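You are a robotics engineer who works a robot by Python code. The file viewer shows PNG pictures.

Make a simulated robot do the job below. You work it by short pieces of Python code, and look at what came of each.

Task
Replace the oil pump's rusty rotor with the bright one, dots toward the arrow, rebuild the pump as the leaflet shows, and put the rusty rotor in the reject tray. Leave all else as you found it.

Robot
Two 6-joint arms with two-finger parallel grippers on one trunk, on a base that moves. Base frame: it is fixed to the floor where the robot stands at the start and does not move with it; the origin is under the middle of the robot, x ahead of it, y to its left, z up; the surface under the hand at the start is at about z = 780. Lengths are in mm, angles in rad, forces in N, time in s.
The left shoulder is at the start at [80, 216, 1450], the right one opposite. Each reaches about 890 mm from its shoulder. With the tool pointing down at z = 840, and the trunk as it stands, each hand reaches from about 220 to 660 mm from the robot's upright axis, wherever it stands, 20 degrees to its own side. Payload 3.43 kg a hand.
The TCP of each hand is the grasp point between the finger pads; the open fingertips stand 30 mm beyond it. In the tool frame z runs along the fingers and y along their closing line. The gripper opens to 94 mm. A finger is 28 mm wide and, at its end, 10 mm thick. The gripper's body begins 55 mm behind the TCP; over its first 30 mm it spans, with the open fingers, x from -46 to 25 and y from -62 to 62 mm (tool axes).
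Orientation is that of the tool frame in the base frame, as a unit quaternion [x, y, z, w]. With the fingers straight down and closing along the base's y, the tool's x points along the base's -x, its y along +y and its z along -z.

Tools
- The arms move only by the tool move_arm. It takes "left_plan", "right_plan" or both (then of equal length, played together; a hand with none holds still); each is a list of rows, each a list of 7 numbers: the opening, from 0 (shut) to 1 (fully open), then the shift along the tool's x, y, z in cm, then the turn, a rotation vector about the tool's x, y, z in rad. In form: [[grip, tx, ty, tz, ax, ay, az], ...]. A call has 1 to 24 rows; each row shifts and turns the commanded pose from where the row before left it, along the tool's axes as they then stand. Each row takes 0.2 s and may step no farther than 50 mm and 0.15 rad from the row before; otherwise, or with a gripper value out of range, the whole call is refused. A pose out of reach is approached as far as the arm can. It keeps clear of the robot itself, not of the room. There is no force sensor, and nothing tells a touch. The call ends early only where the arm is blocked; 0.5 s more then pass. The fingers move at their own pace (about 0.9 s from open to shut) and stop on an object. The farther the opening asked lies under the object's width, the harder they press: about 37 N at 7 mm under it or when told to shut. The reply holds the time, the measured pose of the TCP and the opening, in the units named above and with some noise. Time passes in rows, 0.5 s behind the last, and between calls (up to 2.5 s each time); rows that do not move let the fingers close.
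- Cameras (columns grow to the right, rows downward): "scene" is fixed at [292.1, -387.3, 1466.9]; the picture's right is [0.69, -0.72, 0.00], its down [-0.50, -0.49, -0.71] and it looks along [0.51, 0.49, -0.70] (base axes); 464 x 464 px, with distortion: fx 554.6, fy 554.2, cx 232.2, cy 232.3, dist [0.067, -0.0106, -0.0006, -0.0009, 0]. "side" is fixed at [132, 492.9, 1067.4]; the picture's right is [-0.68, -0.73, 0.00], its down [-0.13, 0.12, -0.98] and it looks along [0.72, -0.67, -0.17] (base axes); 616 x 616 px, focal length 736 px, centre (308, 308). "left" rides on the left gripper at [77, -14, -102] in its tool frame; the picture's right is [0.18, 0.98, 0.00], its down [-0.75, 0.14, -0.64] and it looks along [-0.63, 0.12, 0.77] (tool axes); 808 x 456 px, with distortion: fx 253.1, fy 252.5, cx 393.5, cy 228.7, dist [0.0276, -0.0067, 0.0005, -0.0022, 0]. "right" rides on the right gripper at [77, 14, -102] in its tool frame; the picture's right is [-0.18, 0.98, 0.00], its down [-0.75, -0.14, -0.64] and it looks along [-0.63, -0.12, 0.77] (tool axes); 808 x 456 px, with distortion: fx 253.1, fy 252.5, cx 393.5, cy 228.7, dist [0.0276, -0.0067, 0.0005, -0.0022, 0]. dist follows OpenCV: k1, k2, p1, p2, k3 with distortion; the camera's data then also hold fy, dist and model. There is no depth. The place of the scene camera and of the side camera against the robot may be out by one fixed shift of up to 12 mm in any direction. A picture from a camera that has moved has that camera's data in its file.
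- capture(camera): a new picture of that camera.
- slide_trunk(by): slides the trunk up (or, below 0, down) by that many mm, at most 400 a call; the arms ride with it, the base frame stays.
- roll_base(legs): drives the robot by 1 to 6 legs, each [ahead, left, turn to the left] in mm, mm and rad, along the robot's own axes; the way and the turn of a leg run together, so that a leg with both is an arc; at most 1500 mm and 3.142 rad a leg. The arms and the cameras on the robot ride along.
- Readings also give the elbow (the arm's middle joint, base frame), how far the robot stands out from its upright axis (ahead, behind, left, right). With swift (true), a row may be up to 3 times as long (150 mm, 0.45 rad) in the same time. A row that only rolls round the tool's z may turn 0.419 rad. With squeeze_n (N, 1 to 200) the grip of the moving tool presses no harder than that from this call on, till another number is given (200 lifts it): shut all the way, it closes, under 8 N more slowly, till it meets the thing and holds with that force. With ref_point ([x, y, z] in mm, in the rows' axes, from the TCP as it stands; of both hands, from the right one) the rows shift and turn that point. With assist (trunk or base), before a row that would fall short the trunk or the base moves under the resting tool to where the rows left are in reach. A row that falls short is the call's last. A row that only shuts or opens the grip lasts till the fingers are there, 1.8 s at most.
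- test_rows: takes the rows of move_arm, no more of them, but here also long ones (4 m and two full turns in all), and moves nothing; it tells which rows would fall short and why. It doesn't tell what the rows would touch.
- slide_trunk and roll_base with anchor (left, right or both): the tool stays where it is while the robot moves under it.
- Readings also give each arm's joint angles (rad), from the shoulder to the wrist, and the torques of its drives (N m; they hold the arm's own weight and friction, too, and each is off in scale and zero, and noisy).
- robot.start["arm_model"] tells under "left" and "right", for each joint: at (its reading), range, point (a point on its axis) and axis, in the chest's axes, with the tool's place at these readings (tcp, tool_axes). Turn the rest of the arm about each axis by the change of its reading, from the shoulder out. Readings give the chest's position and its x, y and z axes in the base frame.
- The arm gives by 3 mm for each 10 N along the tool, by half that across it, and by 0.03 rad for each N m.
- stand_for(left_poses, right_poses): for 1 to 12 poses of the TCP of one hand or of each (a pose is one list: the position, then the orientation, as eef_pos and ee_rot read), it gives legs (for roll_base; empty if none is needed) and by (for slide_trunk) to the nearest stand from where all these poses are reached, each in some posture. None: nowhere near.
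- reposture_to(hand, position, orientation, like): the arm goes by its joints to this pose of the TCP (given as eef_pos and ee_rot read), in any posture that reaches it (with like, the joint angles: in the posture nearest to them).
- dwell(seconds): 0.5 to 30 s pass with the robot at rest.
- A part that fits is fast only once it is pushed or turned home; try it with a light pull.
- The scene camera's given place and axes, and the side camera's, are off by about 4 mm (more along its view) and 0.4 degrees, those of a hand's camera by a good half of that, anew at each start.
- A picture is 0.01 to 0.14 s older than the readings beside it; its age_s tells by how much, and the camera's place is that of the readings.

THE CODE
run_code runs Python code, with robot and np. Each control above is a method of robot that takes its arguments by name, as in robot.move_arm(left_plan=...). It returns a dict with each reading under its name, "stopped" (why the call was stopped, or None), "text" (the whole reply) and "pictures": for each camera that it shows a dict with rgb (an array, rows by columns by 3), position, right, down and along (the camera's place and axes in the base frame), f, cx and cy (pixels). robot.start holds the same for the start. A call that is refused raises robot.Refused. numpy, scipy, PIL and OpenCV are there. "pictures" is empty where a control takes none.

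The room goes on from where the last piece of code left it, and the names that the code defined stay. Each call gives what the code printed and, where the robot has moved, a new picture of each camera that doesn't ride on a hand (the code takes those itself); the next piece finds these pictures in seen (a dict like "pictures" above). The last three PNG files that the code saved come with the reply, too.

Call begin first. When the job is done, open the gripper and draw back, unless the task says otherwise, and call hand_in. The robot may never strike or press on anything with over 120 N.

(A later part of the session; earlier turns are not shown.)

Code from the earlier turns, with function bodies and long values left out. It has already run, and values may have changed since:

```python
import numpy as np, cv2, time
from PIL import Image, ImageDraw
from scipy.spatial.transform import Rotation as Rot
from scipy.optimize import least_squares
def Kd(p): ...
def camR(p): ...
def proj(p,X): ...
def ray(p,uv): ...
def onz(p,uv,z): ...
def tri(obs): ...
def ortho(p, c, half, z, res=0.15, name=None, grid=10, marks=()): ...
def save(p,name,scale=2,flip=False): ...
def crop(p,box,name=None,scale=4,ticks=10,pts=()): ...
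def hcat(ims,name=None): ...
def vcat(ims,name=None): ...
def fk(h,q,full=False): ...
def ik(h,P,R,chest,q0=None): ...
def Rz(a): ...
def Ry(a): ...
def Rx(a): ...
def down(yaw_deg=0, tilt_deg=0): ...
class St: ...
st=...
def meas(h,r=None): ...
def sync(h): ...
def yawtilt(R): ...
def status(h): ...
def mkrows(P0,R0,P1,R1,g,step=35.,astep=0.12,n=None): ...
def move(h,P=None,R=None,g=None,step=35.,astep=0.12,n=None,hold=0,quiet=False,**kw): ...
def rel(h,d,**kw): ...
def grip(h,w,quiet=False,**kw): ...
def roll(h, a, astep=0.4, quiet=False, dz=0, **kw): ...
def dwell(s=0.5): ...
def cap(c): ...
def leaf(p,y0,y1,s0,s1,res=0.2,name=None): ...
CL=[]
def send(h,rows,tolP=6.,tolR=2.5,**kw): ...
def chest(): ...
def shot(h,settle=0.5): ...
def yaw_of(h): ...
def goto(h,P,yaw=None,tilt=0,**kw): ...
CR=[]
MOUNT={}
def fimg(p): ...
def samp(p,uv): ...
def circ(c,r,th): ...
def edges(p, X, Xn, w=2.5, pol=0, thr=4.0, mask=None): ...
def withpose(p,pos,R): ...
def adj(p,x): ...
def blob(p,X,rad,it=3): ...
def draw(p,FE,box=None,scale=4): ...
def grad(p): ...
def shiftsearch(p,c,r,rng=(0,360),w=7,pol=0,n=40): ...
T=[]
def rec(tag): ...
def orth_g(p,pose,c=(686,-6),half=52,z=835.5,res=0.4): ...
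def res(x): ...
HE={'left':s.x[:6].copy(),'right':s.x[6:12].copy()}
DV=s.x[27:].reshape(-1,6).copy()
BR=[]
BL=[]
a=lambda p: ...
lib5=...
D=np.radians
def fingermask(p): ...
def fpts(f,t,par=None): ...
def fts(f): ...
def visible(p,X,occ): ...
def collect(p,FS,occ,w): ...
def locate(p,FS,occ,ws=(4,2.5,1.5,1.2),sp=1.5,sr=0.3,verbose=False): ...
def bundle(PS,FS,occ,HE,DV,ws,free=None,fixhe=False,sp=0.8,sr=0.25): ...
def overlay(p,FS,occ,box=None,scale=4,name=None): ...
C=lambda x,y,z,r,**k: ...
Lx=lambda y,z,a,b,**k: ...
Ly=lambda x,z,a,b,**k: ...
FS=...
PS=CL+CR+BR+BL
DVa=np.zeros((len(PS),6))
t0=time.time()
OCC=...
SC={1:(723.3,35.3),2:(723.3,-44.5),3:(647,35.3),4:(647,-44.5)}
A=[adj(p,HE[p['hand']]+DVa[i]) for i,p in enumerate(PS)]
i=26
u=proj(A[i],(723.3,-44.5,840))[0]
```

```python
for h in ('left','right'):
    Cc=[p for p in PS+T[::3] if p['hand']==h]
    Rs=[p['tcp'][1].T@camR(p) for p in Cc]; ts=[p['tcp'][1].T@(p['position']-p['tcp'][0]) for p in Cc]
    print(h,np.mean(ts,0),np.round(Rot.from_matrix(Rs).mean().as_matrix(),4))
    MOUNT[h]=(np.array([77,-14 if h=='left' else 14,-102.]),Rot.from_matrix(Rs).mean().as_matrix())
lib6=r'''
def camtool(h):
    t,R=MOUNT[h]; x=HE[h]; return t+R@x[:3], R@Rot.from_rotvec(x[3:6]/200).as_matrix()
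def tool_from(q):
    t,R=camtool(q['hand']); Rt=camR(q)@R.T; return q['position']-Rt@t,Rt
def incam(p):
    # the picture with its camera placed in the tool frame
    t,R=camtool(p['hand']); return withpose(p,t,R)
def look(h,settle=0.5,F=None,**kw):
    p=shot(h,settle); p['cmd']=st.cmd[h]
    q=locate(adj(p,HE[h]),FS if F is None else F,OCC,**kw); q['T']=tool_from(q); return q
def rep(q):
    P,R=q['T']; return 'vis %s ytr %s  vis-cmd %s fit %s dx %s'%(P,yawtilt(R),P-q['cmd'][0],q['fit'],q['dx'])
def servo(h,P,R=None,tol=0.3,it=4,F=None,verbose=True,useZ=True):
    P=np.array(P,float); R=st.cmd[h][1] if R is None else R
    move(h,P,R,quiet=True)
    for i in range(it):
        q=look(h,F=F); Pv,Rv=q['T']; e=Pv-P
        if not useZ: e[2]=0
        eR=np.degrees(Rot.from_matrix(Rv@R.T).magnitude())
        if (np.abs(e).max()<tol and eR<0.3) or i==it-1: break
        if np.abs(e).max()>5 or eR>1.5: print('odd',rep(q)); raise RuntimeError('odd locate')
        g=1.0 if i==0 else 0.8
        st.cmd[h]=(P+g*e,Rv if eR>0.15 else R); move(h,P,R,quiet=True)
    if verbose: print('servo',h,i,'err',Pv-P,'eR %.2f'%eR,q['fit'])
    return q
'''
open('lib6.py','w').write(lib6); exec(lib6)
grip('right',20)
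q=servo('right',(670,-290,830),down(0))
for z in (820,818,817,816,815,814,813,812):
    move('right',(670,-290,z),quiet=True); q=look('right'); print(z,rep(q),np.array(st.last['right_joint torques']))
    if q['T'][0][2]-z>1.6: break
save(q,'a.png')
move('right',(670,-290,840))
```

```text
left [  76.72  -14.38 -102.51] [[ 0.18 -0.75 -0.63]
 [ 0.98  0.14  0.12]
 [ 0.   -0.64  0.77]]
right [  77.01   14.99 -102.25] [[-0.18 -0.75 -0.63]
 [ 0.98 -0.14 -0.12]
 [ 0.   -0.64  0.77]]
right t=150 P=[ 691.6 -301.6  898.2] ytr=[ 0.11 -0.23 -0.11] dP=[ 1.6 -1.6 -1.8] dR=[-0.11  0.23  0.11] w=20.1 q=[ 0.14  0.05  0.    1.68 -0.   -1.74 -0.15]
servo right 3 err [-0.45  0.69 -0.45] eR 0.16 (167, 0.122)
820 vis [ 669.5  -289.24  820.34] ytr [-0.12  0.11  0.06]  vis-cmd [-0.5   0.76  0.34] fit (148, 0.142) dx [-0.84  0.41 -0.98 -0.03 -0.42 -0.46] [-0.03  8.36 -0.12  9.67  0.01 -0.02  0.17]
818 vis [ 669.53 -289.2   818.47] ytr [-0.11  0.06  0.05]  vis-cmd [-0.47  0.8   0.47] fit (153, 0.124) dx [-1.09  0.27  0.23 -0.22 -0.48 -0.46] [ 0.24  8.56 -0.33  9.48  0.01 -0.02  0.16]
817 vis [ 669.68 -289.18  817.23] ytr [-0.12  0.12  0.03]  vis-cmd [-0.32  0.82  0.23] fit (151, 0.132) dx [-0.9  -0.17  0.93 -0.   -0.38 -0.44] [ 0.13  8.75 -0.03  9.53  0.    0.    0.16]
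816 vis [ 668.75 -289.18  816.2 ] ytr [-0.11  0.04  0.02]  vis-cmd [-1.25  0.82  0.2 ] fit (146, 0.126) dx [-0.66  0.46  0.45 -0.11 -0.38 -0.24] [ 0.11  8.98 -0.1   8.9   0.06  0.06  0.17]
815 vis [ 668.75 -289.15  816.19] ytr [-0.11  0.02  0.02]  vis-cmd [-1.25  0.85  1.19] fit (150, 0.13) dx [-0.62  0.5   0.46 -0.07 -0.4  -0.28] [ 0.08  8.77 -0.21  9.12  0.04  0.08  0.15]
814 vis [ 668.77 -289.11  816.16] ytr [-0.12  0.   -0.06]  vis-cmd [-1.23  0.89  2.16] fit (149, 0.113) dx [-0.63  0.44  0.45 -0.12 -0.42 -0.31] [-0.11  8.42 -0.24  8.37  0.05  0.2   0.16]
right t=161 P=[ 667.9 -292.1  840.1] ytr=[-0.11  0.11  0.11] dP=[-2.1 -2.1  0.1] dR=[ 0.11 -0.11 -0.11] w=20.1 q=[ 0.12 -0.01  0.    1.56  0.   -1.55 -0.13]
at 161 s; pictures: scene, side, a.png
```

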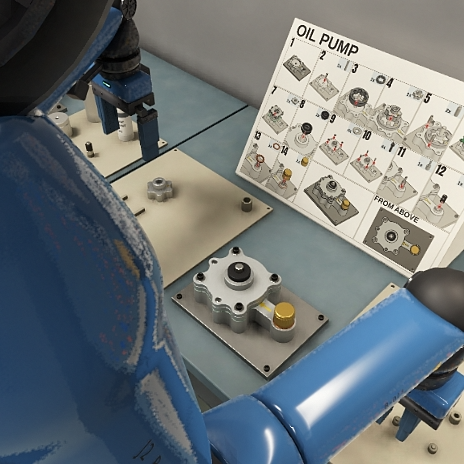

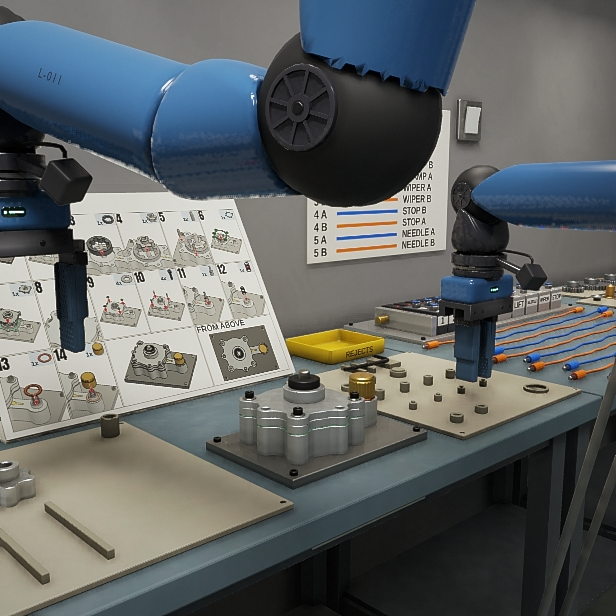

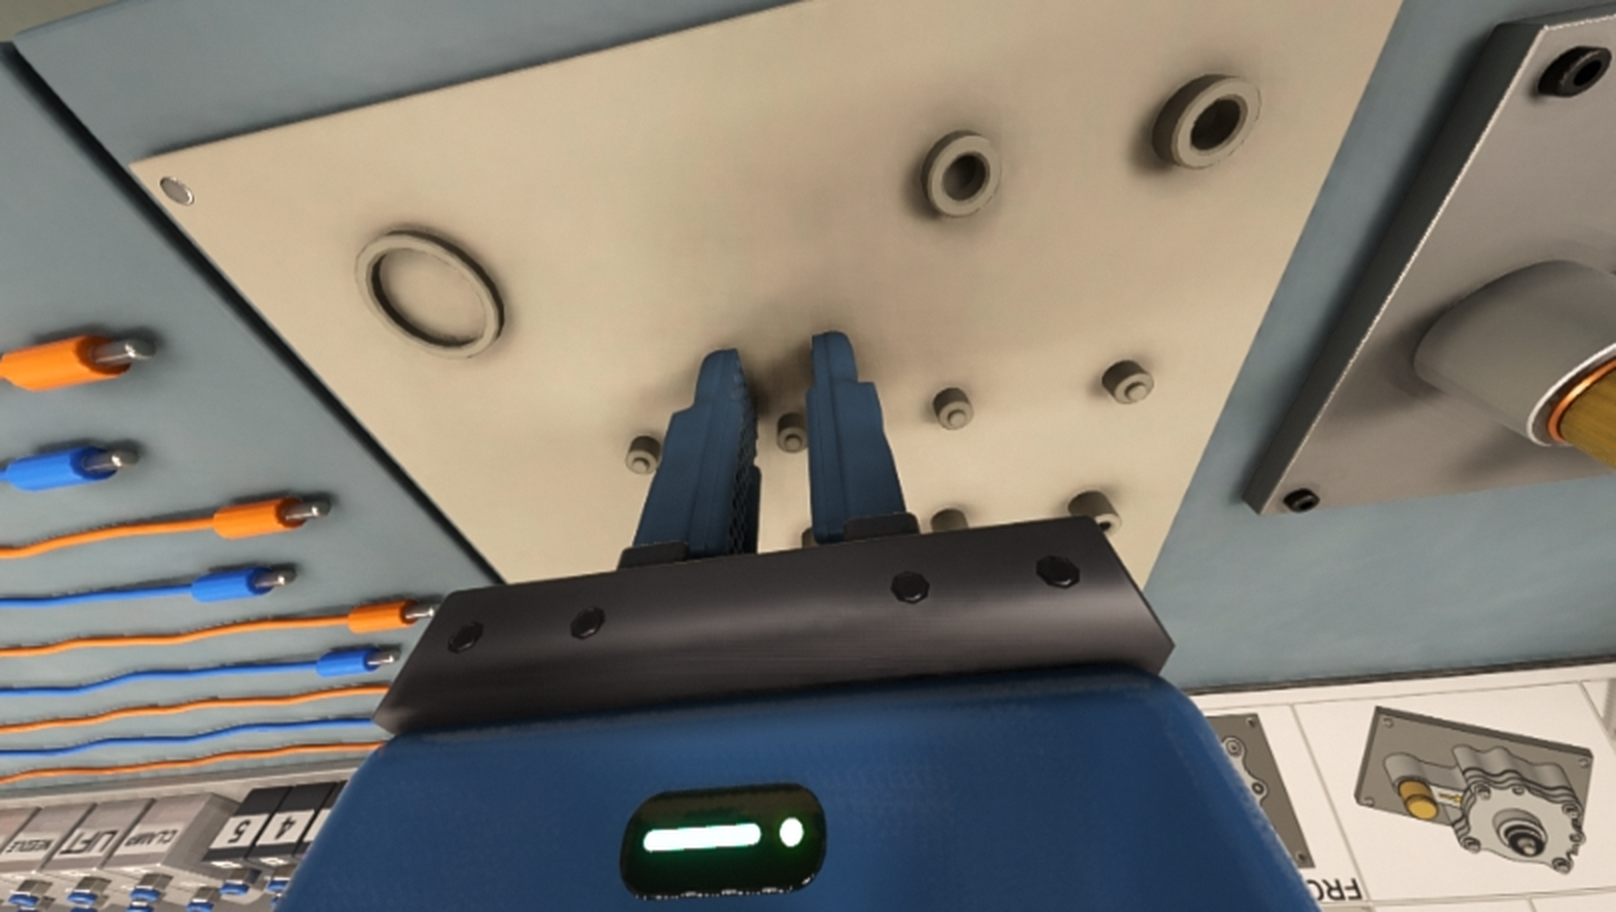

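```python
for h in ('left','right'): MOUNT[h]=(np.array([76.9,-14.5 if h=='left' else 14.5,-102.4]),MOUNT[h][1])
def axiscal(h,yaws):
    Q=[]
    for y in yaws:
        roll(h,-D(y-yaw_of(h)),quiet=True); q=look(h); Q.append(q); print(y,rep(q),q['q'][:6]*1000)
    A_=np.concatenate([np.c_[np.eye(2),-q['T'][1][:2,:2]] for q in Q]); b=np.concatenate([q['T'][0][:2] for q in Q])
    x=np.linalg.lstsq(A_,b,rcond=None)[0]; print('axis',x,'res',(A_@x-b))
    print('z axes',np.array([q['T'][1][:2,2] for q in Q]).T*1000)
    return Q,x
goto('right',(690,-250,930),0,quiet=True); grip('right',40,quiet=True)
goto('right',(690,-15,930),0,quiet=True)
QR,xr=axiscal('right',(0,-60,-130,-60,0,60,120,180,120,60,0))
```

```text
0 vis [688.97 -13.58 928.97] ytr [-0.13 -0.27 -0.21]  vis-cmd [-1.03  1.42 -1.03] fit (764, 0.12) dx [-0.04 -0.17 -0.76  0.04 -0.13 -0.1 ] [ -569.   230.     0.  1548.    -2. -1784.]
-60 vis [688.7  -14.76 929.13] ytr [-59.94   0.02   0.01]  vis-cmd [-1.3   0.24 -0.87] fit (513, 0.146) dx [-0.84  1.22 -0.55 -0.29  0.09 -0.17] [ -567.   223.     0.  1557.     0. -1780.]
-130 vis [689.19 -14.99 929.88] ytr [-130.2     0.04   -0.1 ]  vis-cmd [-0.81  0.01 -0.12] fit (613, 0.122) dx [ 1.4  -0.07  0.07  0.21 -0.34 -0.03] [ -565.   227.     0.  1555.     2. -1784.]
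-60 vis [689.06 -14.05 929.24] ytr [-60.02   0.18  -0.12]  vis-cmd [-0.94  0.95 -0.76] fit (515, 0.164) dx [-0.13  0.65  0.33  0.11  0.13 -0.28] [ -567.   227.     0.  1553.    -2. -1782.]
0 vis [688.54 -13.36 929.25] ytr [ 0.04  0.15 -0.01]  vis-cmd [-1.46  1.64 -0.75] fit (757, 0.11) dx [-1.54  0.18 -0.3  -0.02  0.02 -0.11] [ -569.   225.     0.  1557.    -2. -1778.]
60 vis [689.24 -13.5  929.81] ytr [60.09 -0.26  0.04]  vis-cmd [-0.76  1.5  -0.19] fit (529, 0.136) dx [ 0.01 -0.73 -0.29  0.02 -0.16 -0.02] [ -567.   230.     0.  1550.    -2. -1784.]
120 vis [689.06 -14.19 929.27] ytr [120.15  -0.13   0.1 ]  vis-cmd [-0.94  0.81 -0.73] fit (437, 0.15) dx [ 0.86 -1.15 -0.93 -0.01  0.14  0.1 ] [ -567.   229.     0.  1552.    -3. -1782.]
180 vis [688.46 -14.06 929.16] ytr [-179.77   -0.15    0.2 ]  vis-cmd [-1.54  0.94 -0.84] fit (613, 0.135) dx [ 0.54 -0.7   1.1  -0.19 -0.01  0.21] [ -569.   227.     0.  1553.    -3. -1780.]
120 vis [688.57 -14.27 928.98] ytr [120.09  -0.07   0.16]  vis-cmd [-1.43  0.73 -1.02] fit (437, 0.156) dx [ 3.22 -1.12 -0.56 -0.06  0.17 -0.16] [ -567.   227.     0.  1552.    -2. -1782.]
60 vis [688.71 -13.35 928.91] ytr [59.96 -0.14  0.11]  vis-cmd [-1.29  1.65 -1.09] fit (530, 0.145) dx [-1.1   0.2  -0.92  0.    0.03  0.  ] [ -567.   229.     0.  1550.     0. -1782.]
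0 vis [689.33 -13.66 930.04] ytr [ 0.21 -0.16  0.03]  vis-cmd [-0.67  1.34  0.04] fit (761, 0.104) dx [-1.68  0.82  0.22 -0.14  0.15 -0.07] [ -567.   229.     0.  1553.     2. -1784.]
axis [688.86 -14.06   0.25  -0.25] res [ 0.14 -0.23  0.5   0.62 -0.3   0.58  0.15 -0.09  0.57 -0.44 -0.48 -0.21 -0.54  0.22  0.16 -0.25 -0.05  0.3   0.06 -0.36 -0.22 -0.14]
z axes [[-4.7   0.3  -1.85 -0.29  2.61 -2.78 -0.38  2.65 -1.79 -2.95 -2.82]
 [-3.67 -0.2   0.62 -3.78 -0.11 -3.55 -2.82 -3.44 -2.51 -1.13  0.48]]
at 181 s; pictures: scene, side
```

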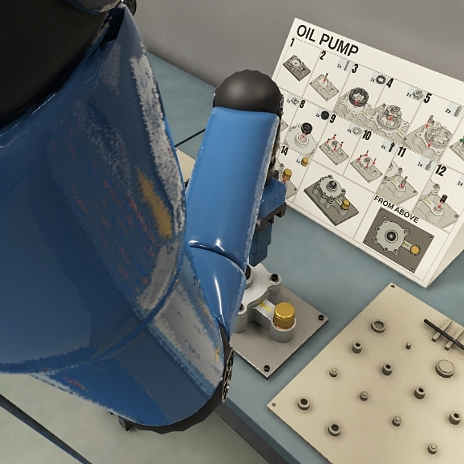

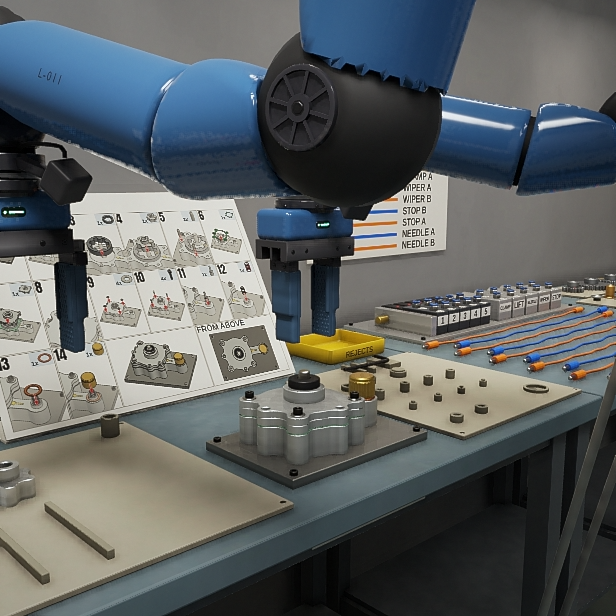

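```python
MOUNT['right']=(np.array([77.15,14.25,-102.4]),MOUNT['right'][1])
TIP={'right':30.8,'left':30.8}
def fingers(p,w,name=None,scale=8,box=None):
    c=incam(p); t=TIP[p['hand']]; pts=[]
    for s in (-1,1):
        for x in np.linspace(-14,14,8): pts.append((x,s*w/2,t))
        for z in np.linspace(t-30,t,8): pts.append((14,s*w/2,z))
        for y in np.linspace(0,10,4): pts.append((14,s*(w/2+y),t))
    u=proj(c,pts)
    return crop(p,box or (u[:,0].min()-15,u[:,1].min()-15,u[:,0].max()+15,u[:,1].max()+15),name,scale,pts=u)
grip('right',16); p=shot('right'); a=fingers(p,p['w']); 
grip('right',40); p=shot('right'); b=fingers(p,p['w']); hcat([a,b],'a.png')
grip('right',22)
SC={1:(723.2,35.5),2:(723.2,-44.55),3:(647.1,35.5),4:(647.15,-44.6)}
goto('right',(*SC[4],910),0)
q=servo('right',(*SC[4],885),down(0))
save(q,'b.png')
```

```text
right t=182 P=[688.8 -14.3 929.7] ytr=[ 0.23 -0.11  0.  ] dP=[-1.2  0.7 -0.3] dR=[-0.    0.11  0.23] w=16.6 q=[-0.56  0.23  0.    1.55  0.   -1.78  0.56]
right t=183 P=[689.2 -13.7 929.5] ytr=[ 0.23 -0.11  0.  ] dP=[-0.8  1.3 -0.5] dR=[-0.    0.11  0.23] w=40.3 q=[-0.56  0.23  0.    1.55  0.   -1.78  0.56]
right t=185 P=[689.  -14.2 930. ] ytr=[ 0.23 -0.11  0.  ] dP=[-1.   0.8  0. ] dR=[-0.    0.11  0.23] w=22.2 q=[-0.56  0.23  0.    1.55  0.   -1.78  0.56]
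right t=186 P=[647.2 -42.8 910.7] ytr=[ 0.23 -0.11  0.  ] dP=[0.05 1.8  0.7 ] dR=[-0.    0.11  0.23] w=22.2 q=[-0.56  0.08  0.    1.68  0.   -1.76  0.55]
servo right 3 err [-0.15 -0.67 -0.07] eR 0.33 (514, 0.13)
at 190 s; pictures: scene, side, a.png, b.png
```

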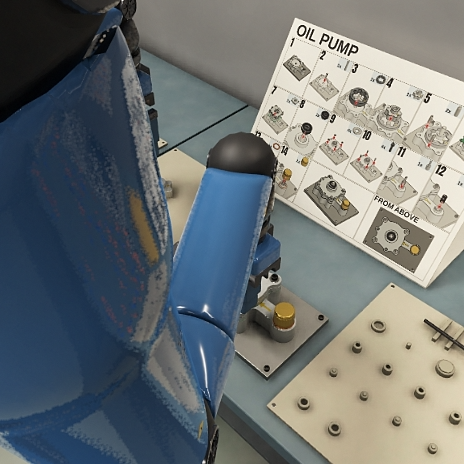

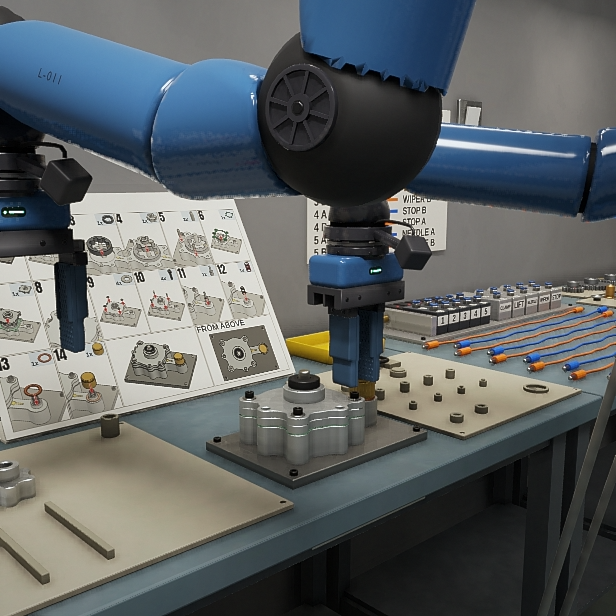

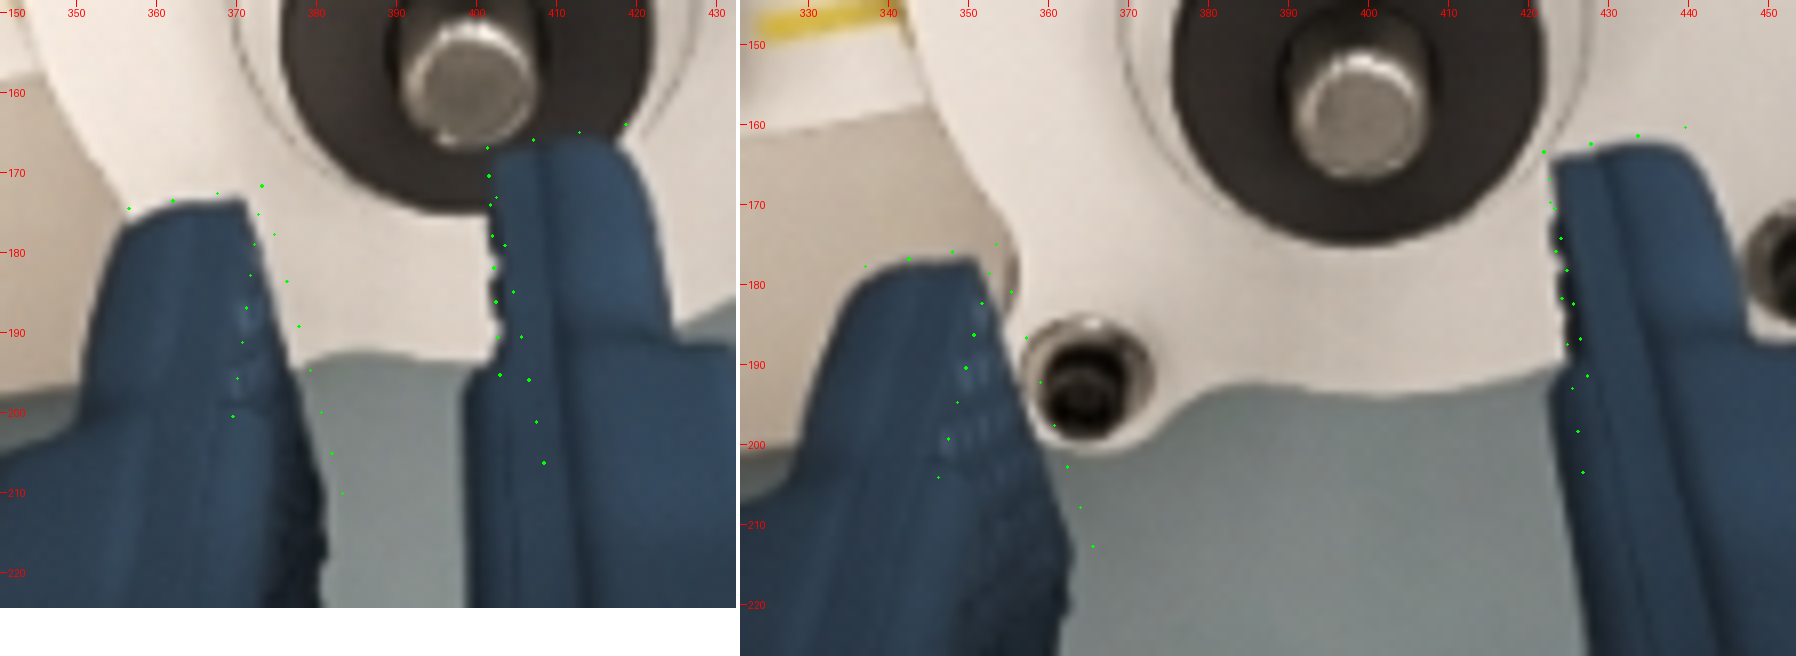

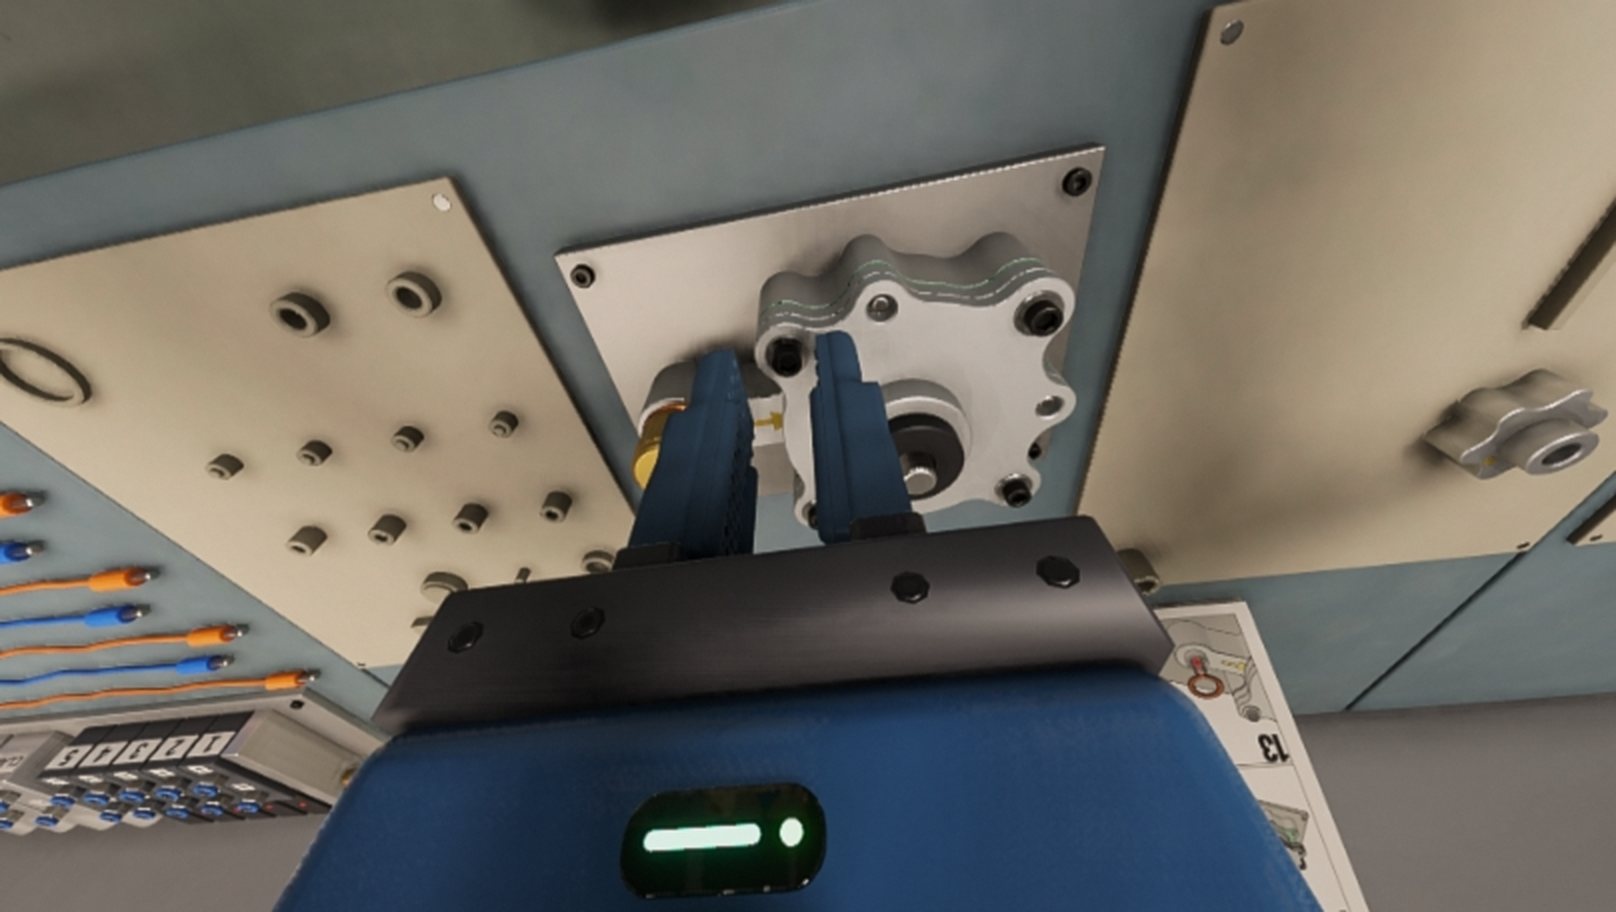

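```python
def headview(q,c,z,half=9,res=0.05,enh=True):
    I=ortho(q,c,half,z,res,grid=0)
    if enh: I=Image.fromarray((255*np.clip(np.asarray(I)/130.,0,1)**0.6).astype(np.uint8))
    return I
def tq(h): return np.array(st.last[h+'_joint torques'])
grip('right',20,quiet=True)
goto('right',(*SC[4],885),-120,quiet=True)
q=servo('right',(*SC[4],870.3),down(-120))
V=[headview(q,SC[4],843.8)]
grip('right',0); q=look('right'); print(rep(q),tq('right')); V.append(headview(q,SC[4],843.8))
for i in range(3):
    roll('right',-D(10),quiet=True); print(tq('right')); q=look('right'); print(rep(q),tq('right'),q['w']); V.append(headview(q,SC[4],843.8))
hcat(V,'a.png'); crop(q,(330,130,460,230),'b.png',8)
```

```text
servo right 3 err [-0.44 -0.18 -0.32] eR 0.13 (451, 0.197)
right t=198 P=[648.5 -44.2 870.8] ytr=[-120.      0.26   -0.02] dP=[1.35 0.4  0.5 ] dR=[-0.21  0.14  0.  ] w=7.5 q=[-0.56  0.08  0.    1.56  0.   -1.64  2.65]
vis [647.43 -45.06 870.59] ytr [-120.06    0.07   -0.03]  vis-cmd [ 0.28 -0.46  0.29] fit (447, 0.193) dx [ 0.03  1.49  1.14  0.19  0.04 -0.33] [-0.76  9.4  -0.16  9.15  0.43 -0.13  0.17]
[-1.04  8.3  -0.24  9.04  0.54 -0.36  0.08]
vis [647.48 -45.   870.67] ytr [-110.16    0.1     0.15]  vis-cmd [ 0.33 -0.4   0.37] fit (435, 0.186) dx [ 0.12 -0.3   0.83  0.16  0.08 -0.07] [-0.89  8.45 -0.11  8.57  0.53 -0.45  0.17] 7.5
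[-1.51  9.12 -0.18  9.42  0.53 -0.07  0.08]
vis [647.5  -44.85 870.73] ytr [-100.28    0.18    0.24]  vis-cmd [ 0.35 -0.25  0.43] fit (388, 0.162) dx [ 0.48  1.35  1.09 -0.05 -0.23 -0.08] [-1.3   9.42 -0.26  9.03  0.64 -0.08  0.15] 7.5
[-1.16  8.3  -0.22  8.95  0.52 -0.45  0.1 ]
vis [647.4  -44.72 870.59] ytr [-90.38   0.32   0.36]  vis-cmd [ 0.25 -0.12  0.29] fit (304, 0.149) dx [-0.85  1.21  0.55  0.04 -0.13 -0.21] [-1.03  8.24 -0.23  8.98  0.55 -0.36  0.18] 7.5
at 201 s; pictures: scene, side, a.png, b.png
```

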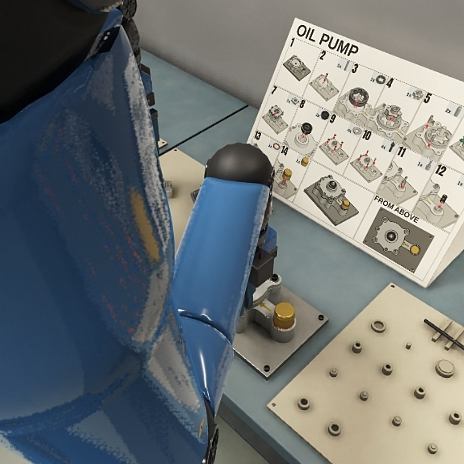

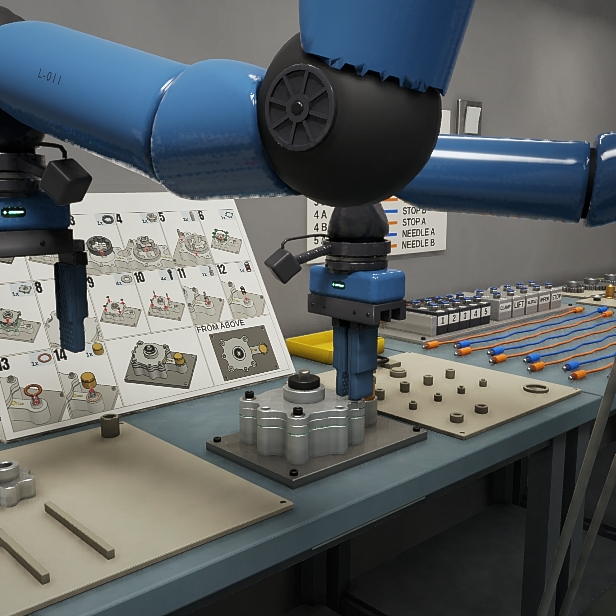

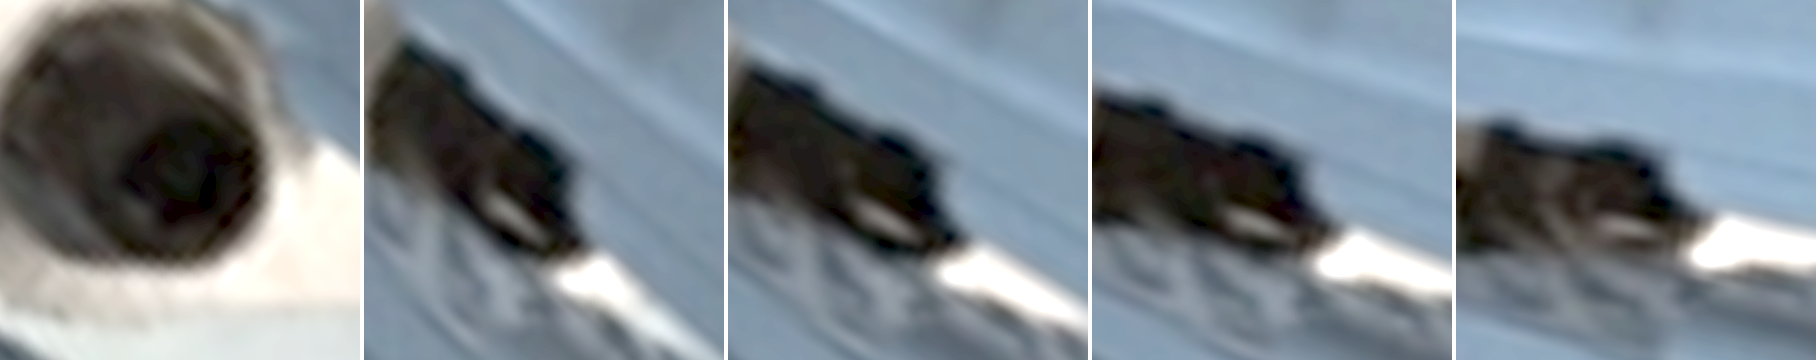

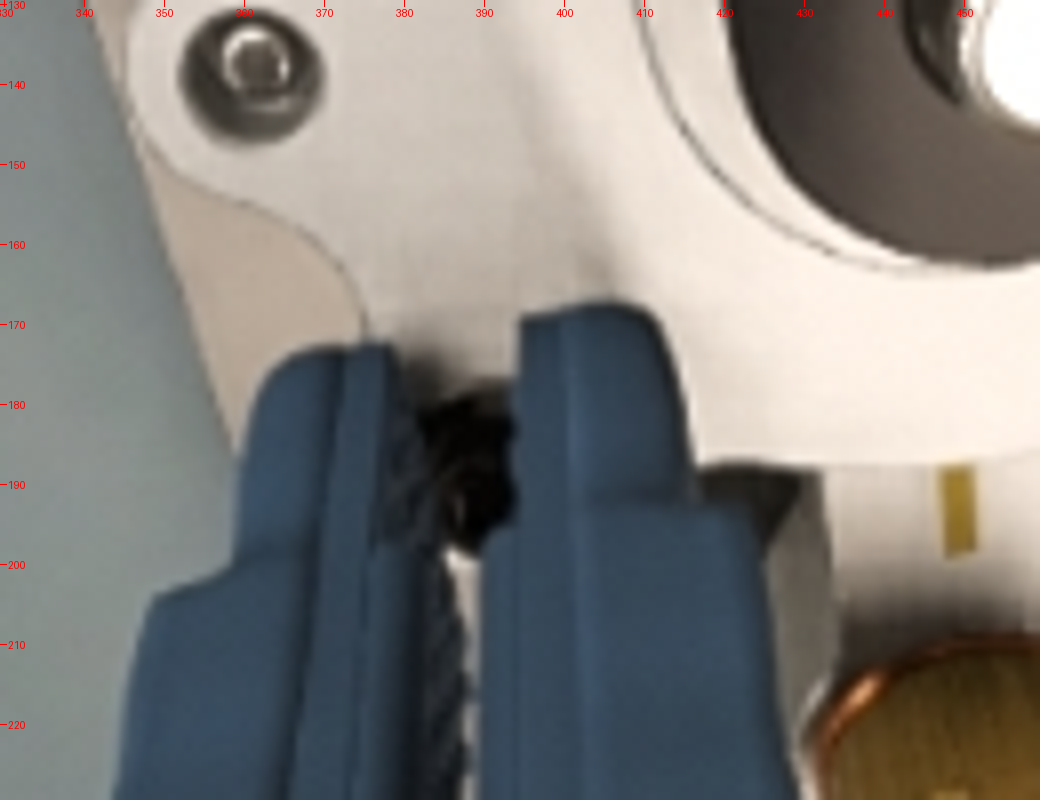

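```python
SIDE0=robot.start['pictures']['side']
for i in range(3):
    roll('right',-D(90),quiet=True,dz=-0.25); print(tq('right')); q=look('right'); print(rep(q),tq('right'),q['w'])
grip('right',22); rel('right',(0,0,25),quiet=True)
goto('right',(SC[4][0]+10,SC[4][1],900),0,quiet=True); q=look('right')
s=cap('side')
hcat([crop(SIDE0,(285,365,385,440),scale=8),crop(s,(285,365,385,440),scale=8)],'a.png')
hcat([headview(q,SC[k],843.8,12) for k in (4,3)],'b.png')
```

```text
[-0.75  8.79 -0.31  8.24  0.5  -0.6   0.09]
vis [647.49 -44.11 870.7 ] ytr [ 0.06  0.3  -0.11]  vis-cmd [0.34 0.49 0.15] fit (411, 0.138) dx [-0.44 -0.36  0.53  0.23 -0.08 -0.07] [-0.9   8.63 -0.2   8.5   0.48 -0.53  0.14] 7.5
[-0.13  8.31 -0.15  9.21  0.11 -0.49  0.16]
vis [646.33 -44.37 871.02] ytr [89.95 -0.12 -0.31]  vis-cmd [-0.82  0.23  0.22] fit (187, 0.151) dx [ 1.44 -0.84 -0.2   0.22 -0.12  0.08] [ 0.25  8.6  -0.24  8.48 -0.01 -0.56  0.17] 7.5
[ 0.35  9.91 -0.28  9.17  0.09  0.03  0.13]
vis [646.88 -45.13 871.24] ytr [179.96   0.02   0.09]  vis-cmd [-0.27 -0.53  0.19] fit (503, 0.161) dx [ 2.17 -0.17 -0.04 -0.12 -0.06 -0.17] [ 0.23 10.4  -0.05  9.18 -0.04  0.07  0.22] 7.5
right t=207 P=[648.4 -44.1 872.1] ytr=[180.    -0.     0.11] dP=[1.25 0.5  1.05] dR=[-0.11  0.    0.  ] w=21.8 q=[-0.56  0.08  0.    1.56 -0.   -1.64 -2.59]
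at 211 s; pictures: scene, side, a.png, b.png
```

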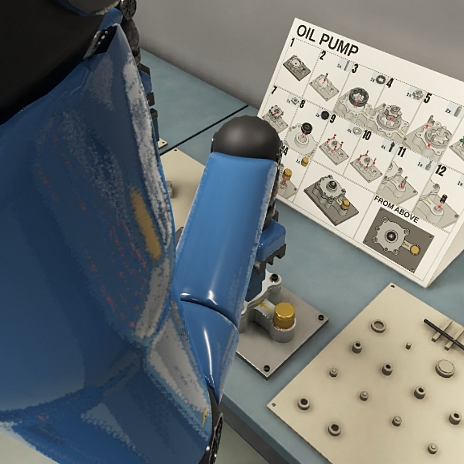

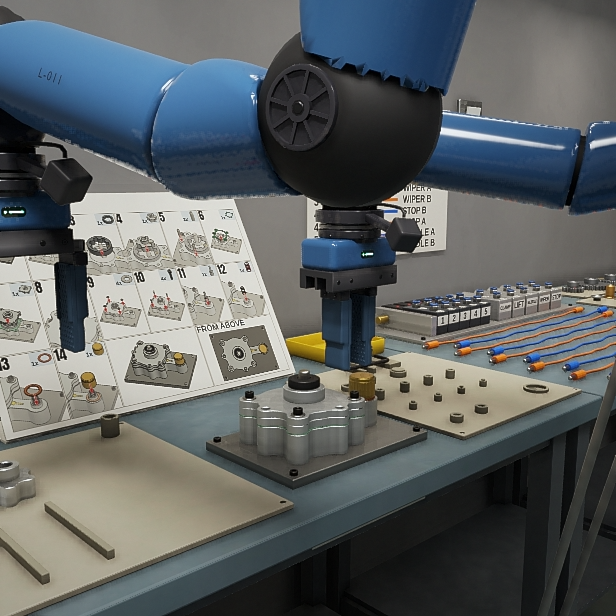

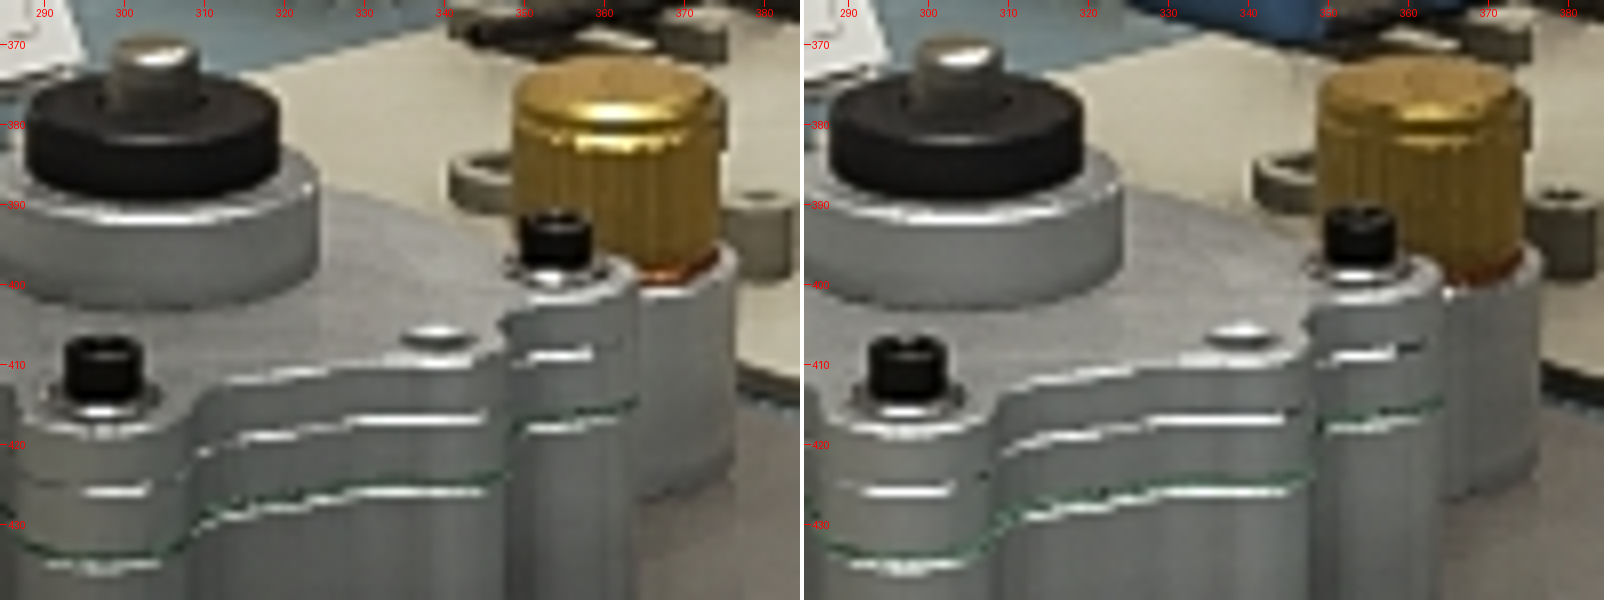

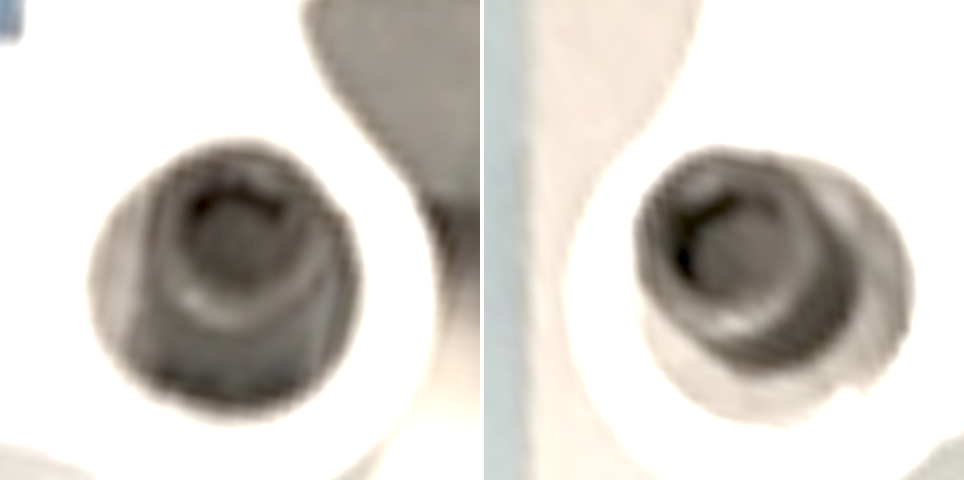

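```python
def sideheight(k,ref=None):
    s=cap('side'); u=proj(s,(*SC[k],844))[0]+SOFF
    g=np.asarray(s['rgb']).astype(float).mean(2); c=int(round(u[0])); r=int(round(u[1]))
    return g[r-12:r+8,c-2:c+3].mean(1)
SOFF=np.array([354,392.])-proj(SIDE0,(*SC[4],844))[0]; print(SOFF)
def stroke_out(h,k,z,y0=-135,y1=195,pull=2.5):
    goto(h,(*SC[k],z),y0,quiet=True)
    q=servo(h,(*SC[k],z),down(y0),tol=0.5,it=3,verbose=False)
    grip(h,0,quiet=True); q0=look(h)
    roll(h,-D(y1-y0),dz=-(y1-y0)/360,quiet=True); q1=look(h)
    rel(h,(0,0,pull),quiet=True); q2=look(h)
    up=q2['T'][0][2]-q1['T'][0][2]
    print('screw',k,'w %.1f z0 %.2f z1 %.2f pull-> %.2f'%(q0['w'],q0['T'][0][2],q1['T'][0][2],up),'tq',tq(h),'xy',q2['T'][0][:2]-SC[k])
    return up,q2
z=871.0
goto('right',(*SC[4],885),-135,quiet=True)
for i in range(3):
    up,q=stroke_out('right',4,z)
    if up>1.6: print('free?'); break
    rel('right',(0,0,-2.5),quiet=True); grip('right',20,quiet=True); z+=0.9
crop(cap('side'),(285,365,385,440),'a.png',scale=8)
```

```text
[ 3.69 -2.07]
screw 4 w 8.7 z0 870.56 z1 871.95 pull-> 0.03 tq [ 0.54 14.39 -0.15 12.09 -0.23 -0.06  0.16] xy [ 0.22 -0.37]
screw 4 w 8.7 z0 871.31 z1 872.27 pull-> 0.00 tq [-1.03 13.07 -0.14 11.7   0.64  0.26  0.16] xy [ 0.03 -0.5 ]
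screw 4 w 7.7 z0 872.85 z1 873.84 pull-> 0.02 tq [-0.95 13.82 -0.23 13.11  0.43  0.01  0.23] xy [ 0.27 -0.42]
at 252 s; pictures: scene, side, a.png
```

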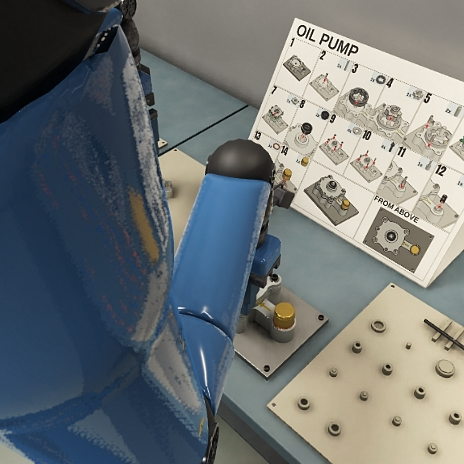

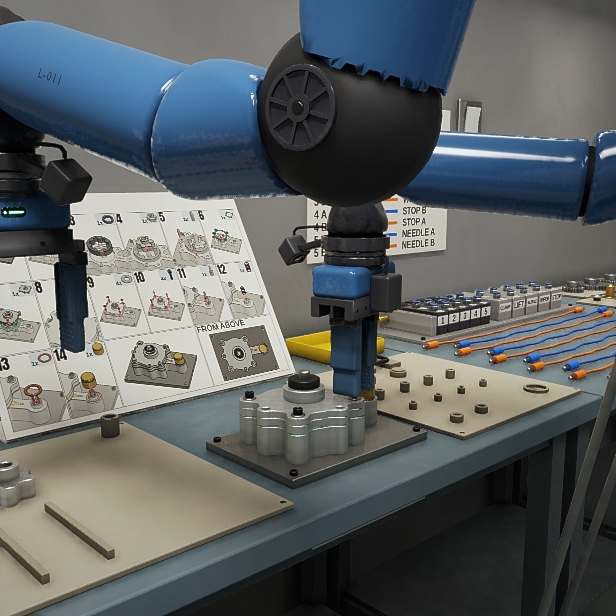

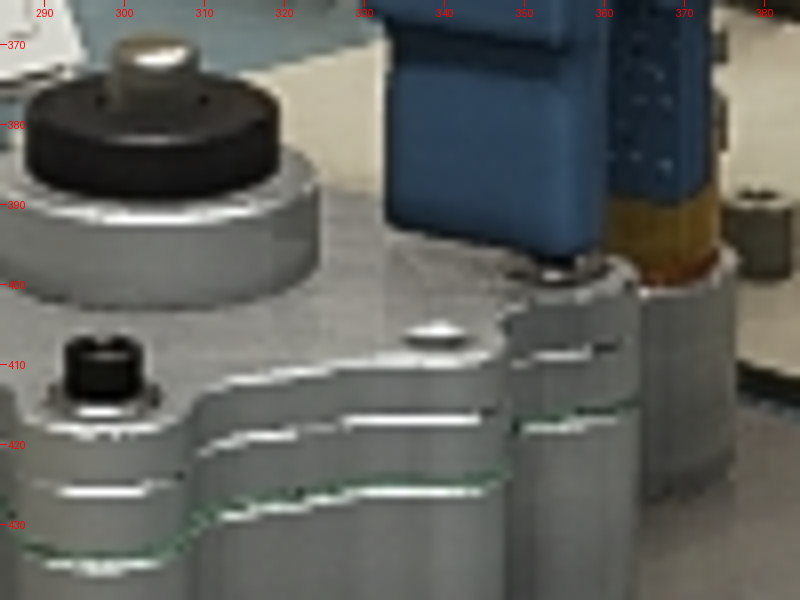

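```python
for i in range(4):
    up,q=stroke_out('right',4,z)
    if up>1.6: print('free?'); break
    rel('right',(0,0,-2.5),quiet=True); grip('right',20,quiet=True); z+=0.9
else:
    roll('right',D(70),quiet=True)
print(z)
crop(cap('side'),(285,365,385,440),'a.png',scale=8)
```

```text
screw 4 w 8.8 z0 873.55 z1 874.79 pull-> 2.63 tq [ 0.04 10.67 -0.14  9.53 -0.04  0.02  0.2 ] xy [-0.5  -0.44]
free?
873.6999999999999
at 264 s; pictures: scene, side, a.png
```

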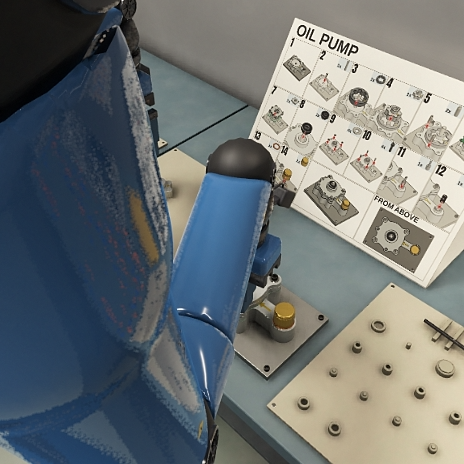

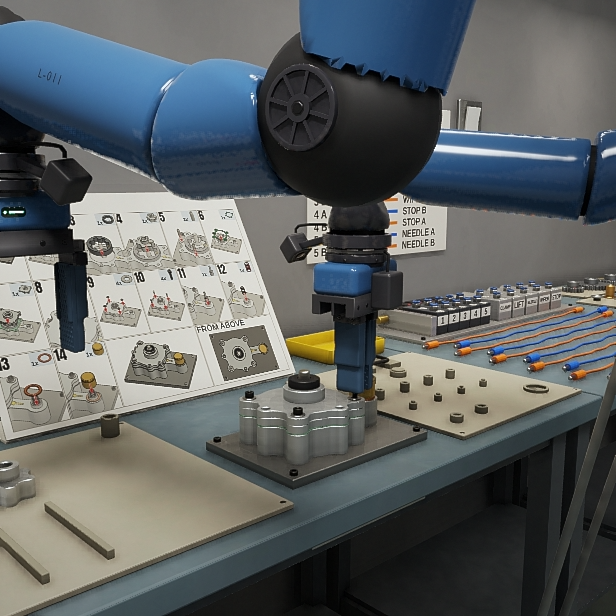

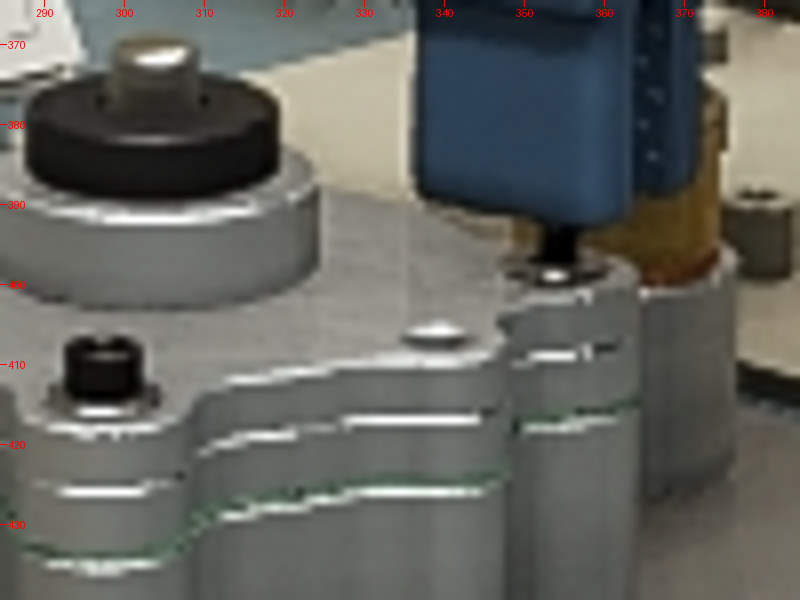

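```python
for i in range(3):
    rel('right',(0,0,8),quiet=True); q=look('right'); print(rep(q),q['w'],tq('right'))
rel('right',(0,0,10),quiet=True)
goto('right',(*SC[4],915),0,quiet=True); q=look('right'); print(rep(q))
a=crop(cap('side'),(310,340,390,420),scale=9); b=crop(q,(350,120,430,210),scale=9); hcat([a,b],'a.png')
```

```text
vis [646.94 -45.07 885.7 ] ytr [-165.24   -0.12   -0.16]  vis-cmd [-0.21 -0.47  0.58] fit (555, 0.162) dx [ 1.27  0.07  1.08 -0.01 -0.02 -0.42] 8.8 [-0.07 10.87 -0.07  9.74 -0.02  0.06  0.18]
vis [647.16 -45.08 894.52] ytr [-165.23   -0.12   -0.16]  vis-cmd [ 0.01 -0.48  1.4 ] fit (573, 0.154) dx [ 1.78  0.57  0.54  0.14 -0.23  0.06] 8.8 [ 0.03 10.38 -0.16  9.49 -0.01  0.06  0.18]
vis [646.37 -46.02 901.82] ytr [-165.23   -0.11   -0.15]  vis-cmd [-0.78 -1.42  0.7 ] fit (601, 0.152) dx [ 1.05 -0.76  0.75 -0.18 -0.27 -0.06] 8.8 [ 0.25 10.81 -0.21  9.63 -0.02  0.06  0.18]
vis [647.93 -44.5  915.5 ] ytr [ 0.1  -0.14  0.18]  vis-cmd [0.78 0.1  0.5 ] fit (650, 0.119) dx [ 0.06  0.47  1.65 -0.06 -0.35 -0.3 ]
at 271 s; pictures: scene, side, a.png
```

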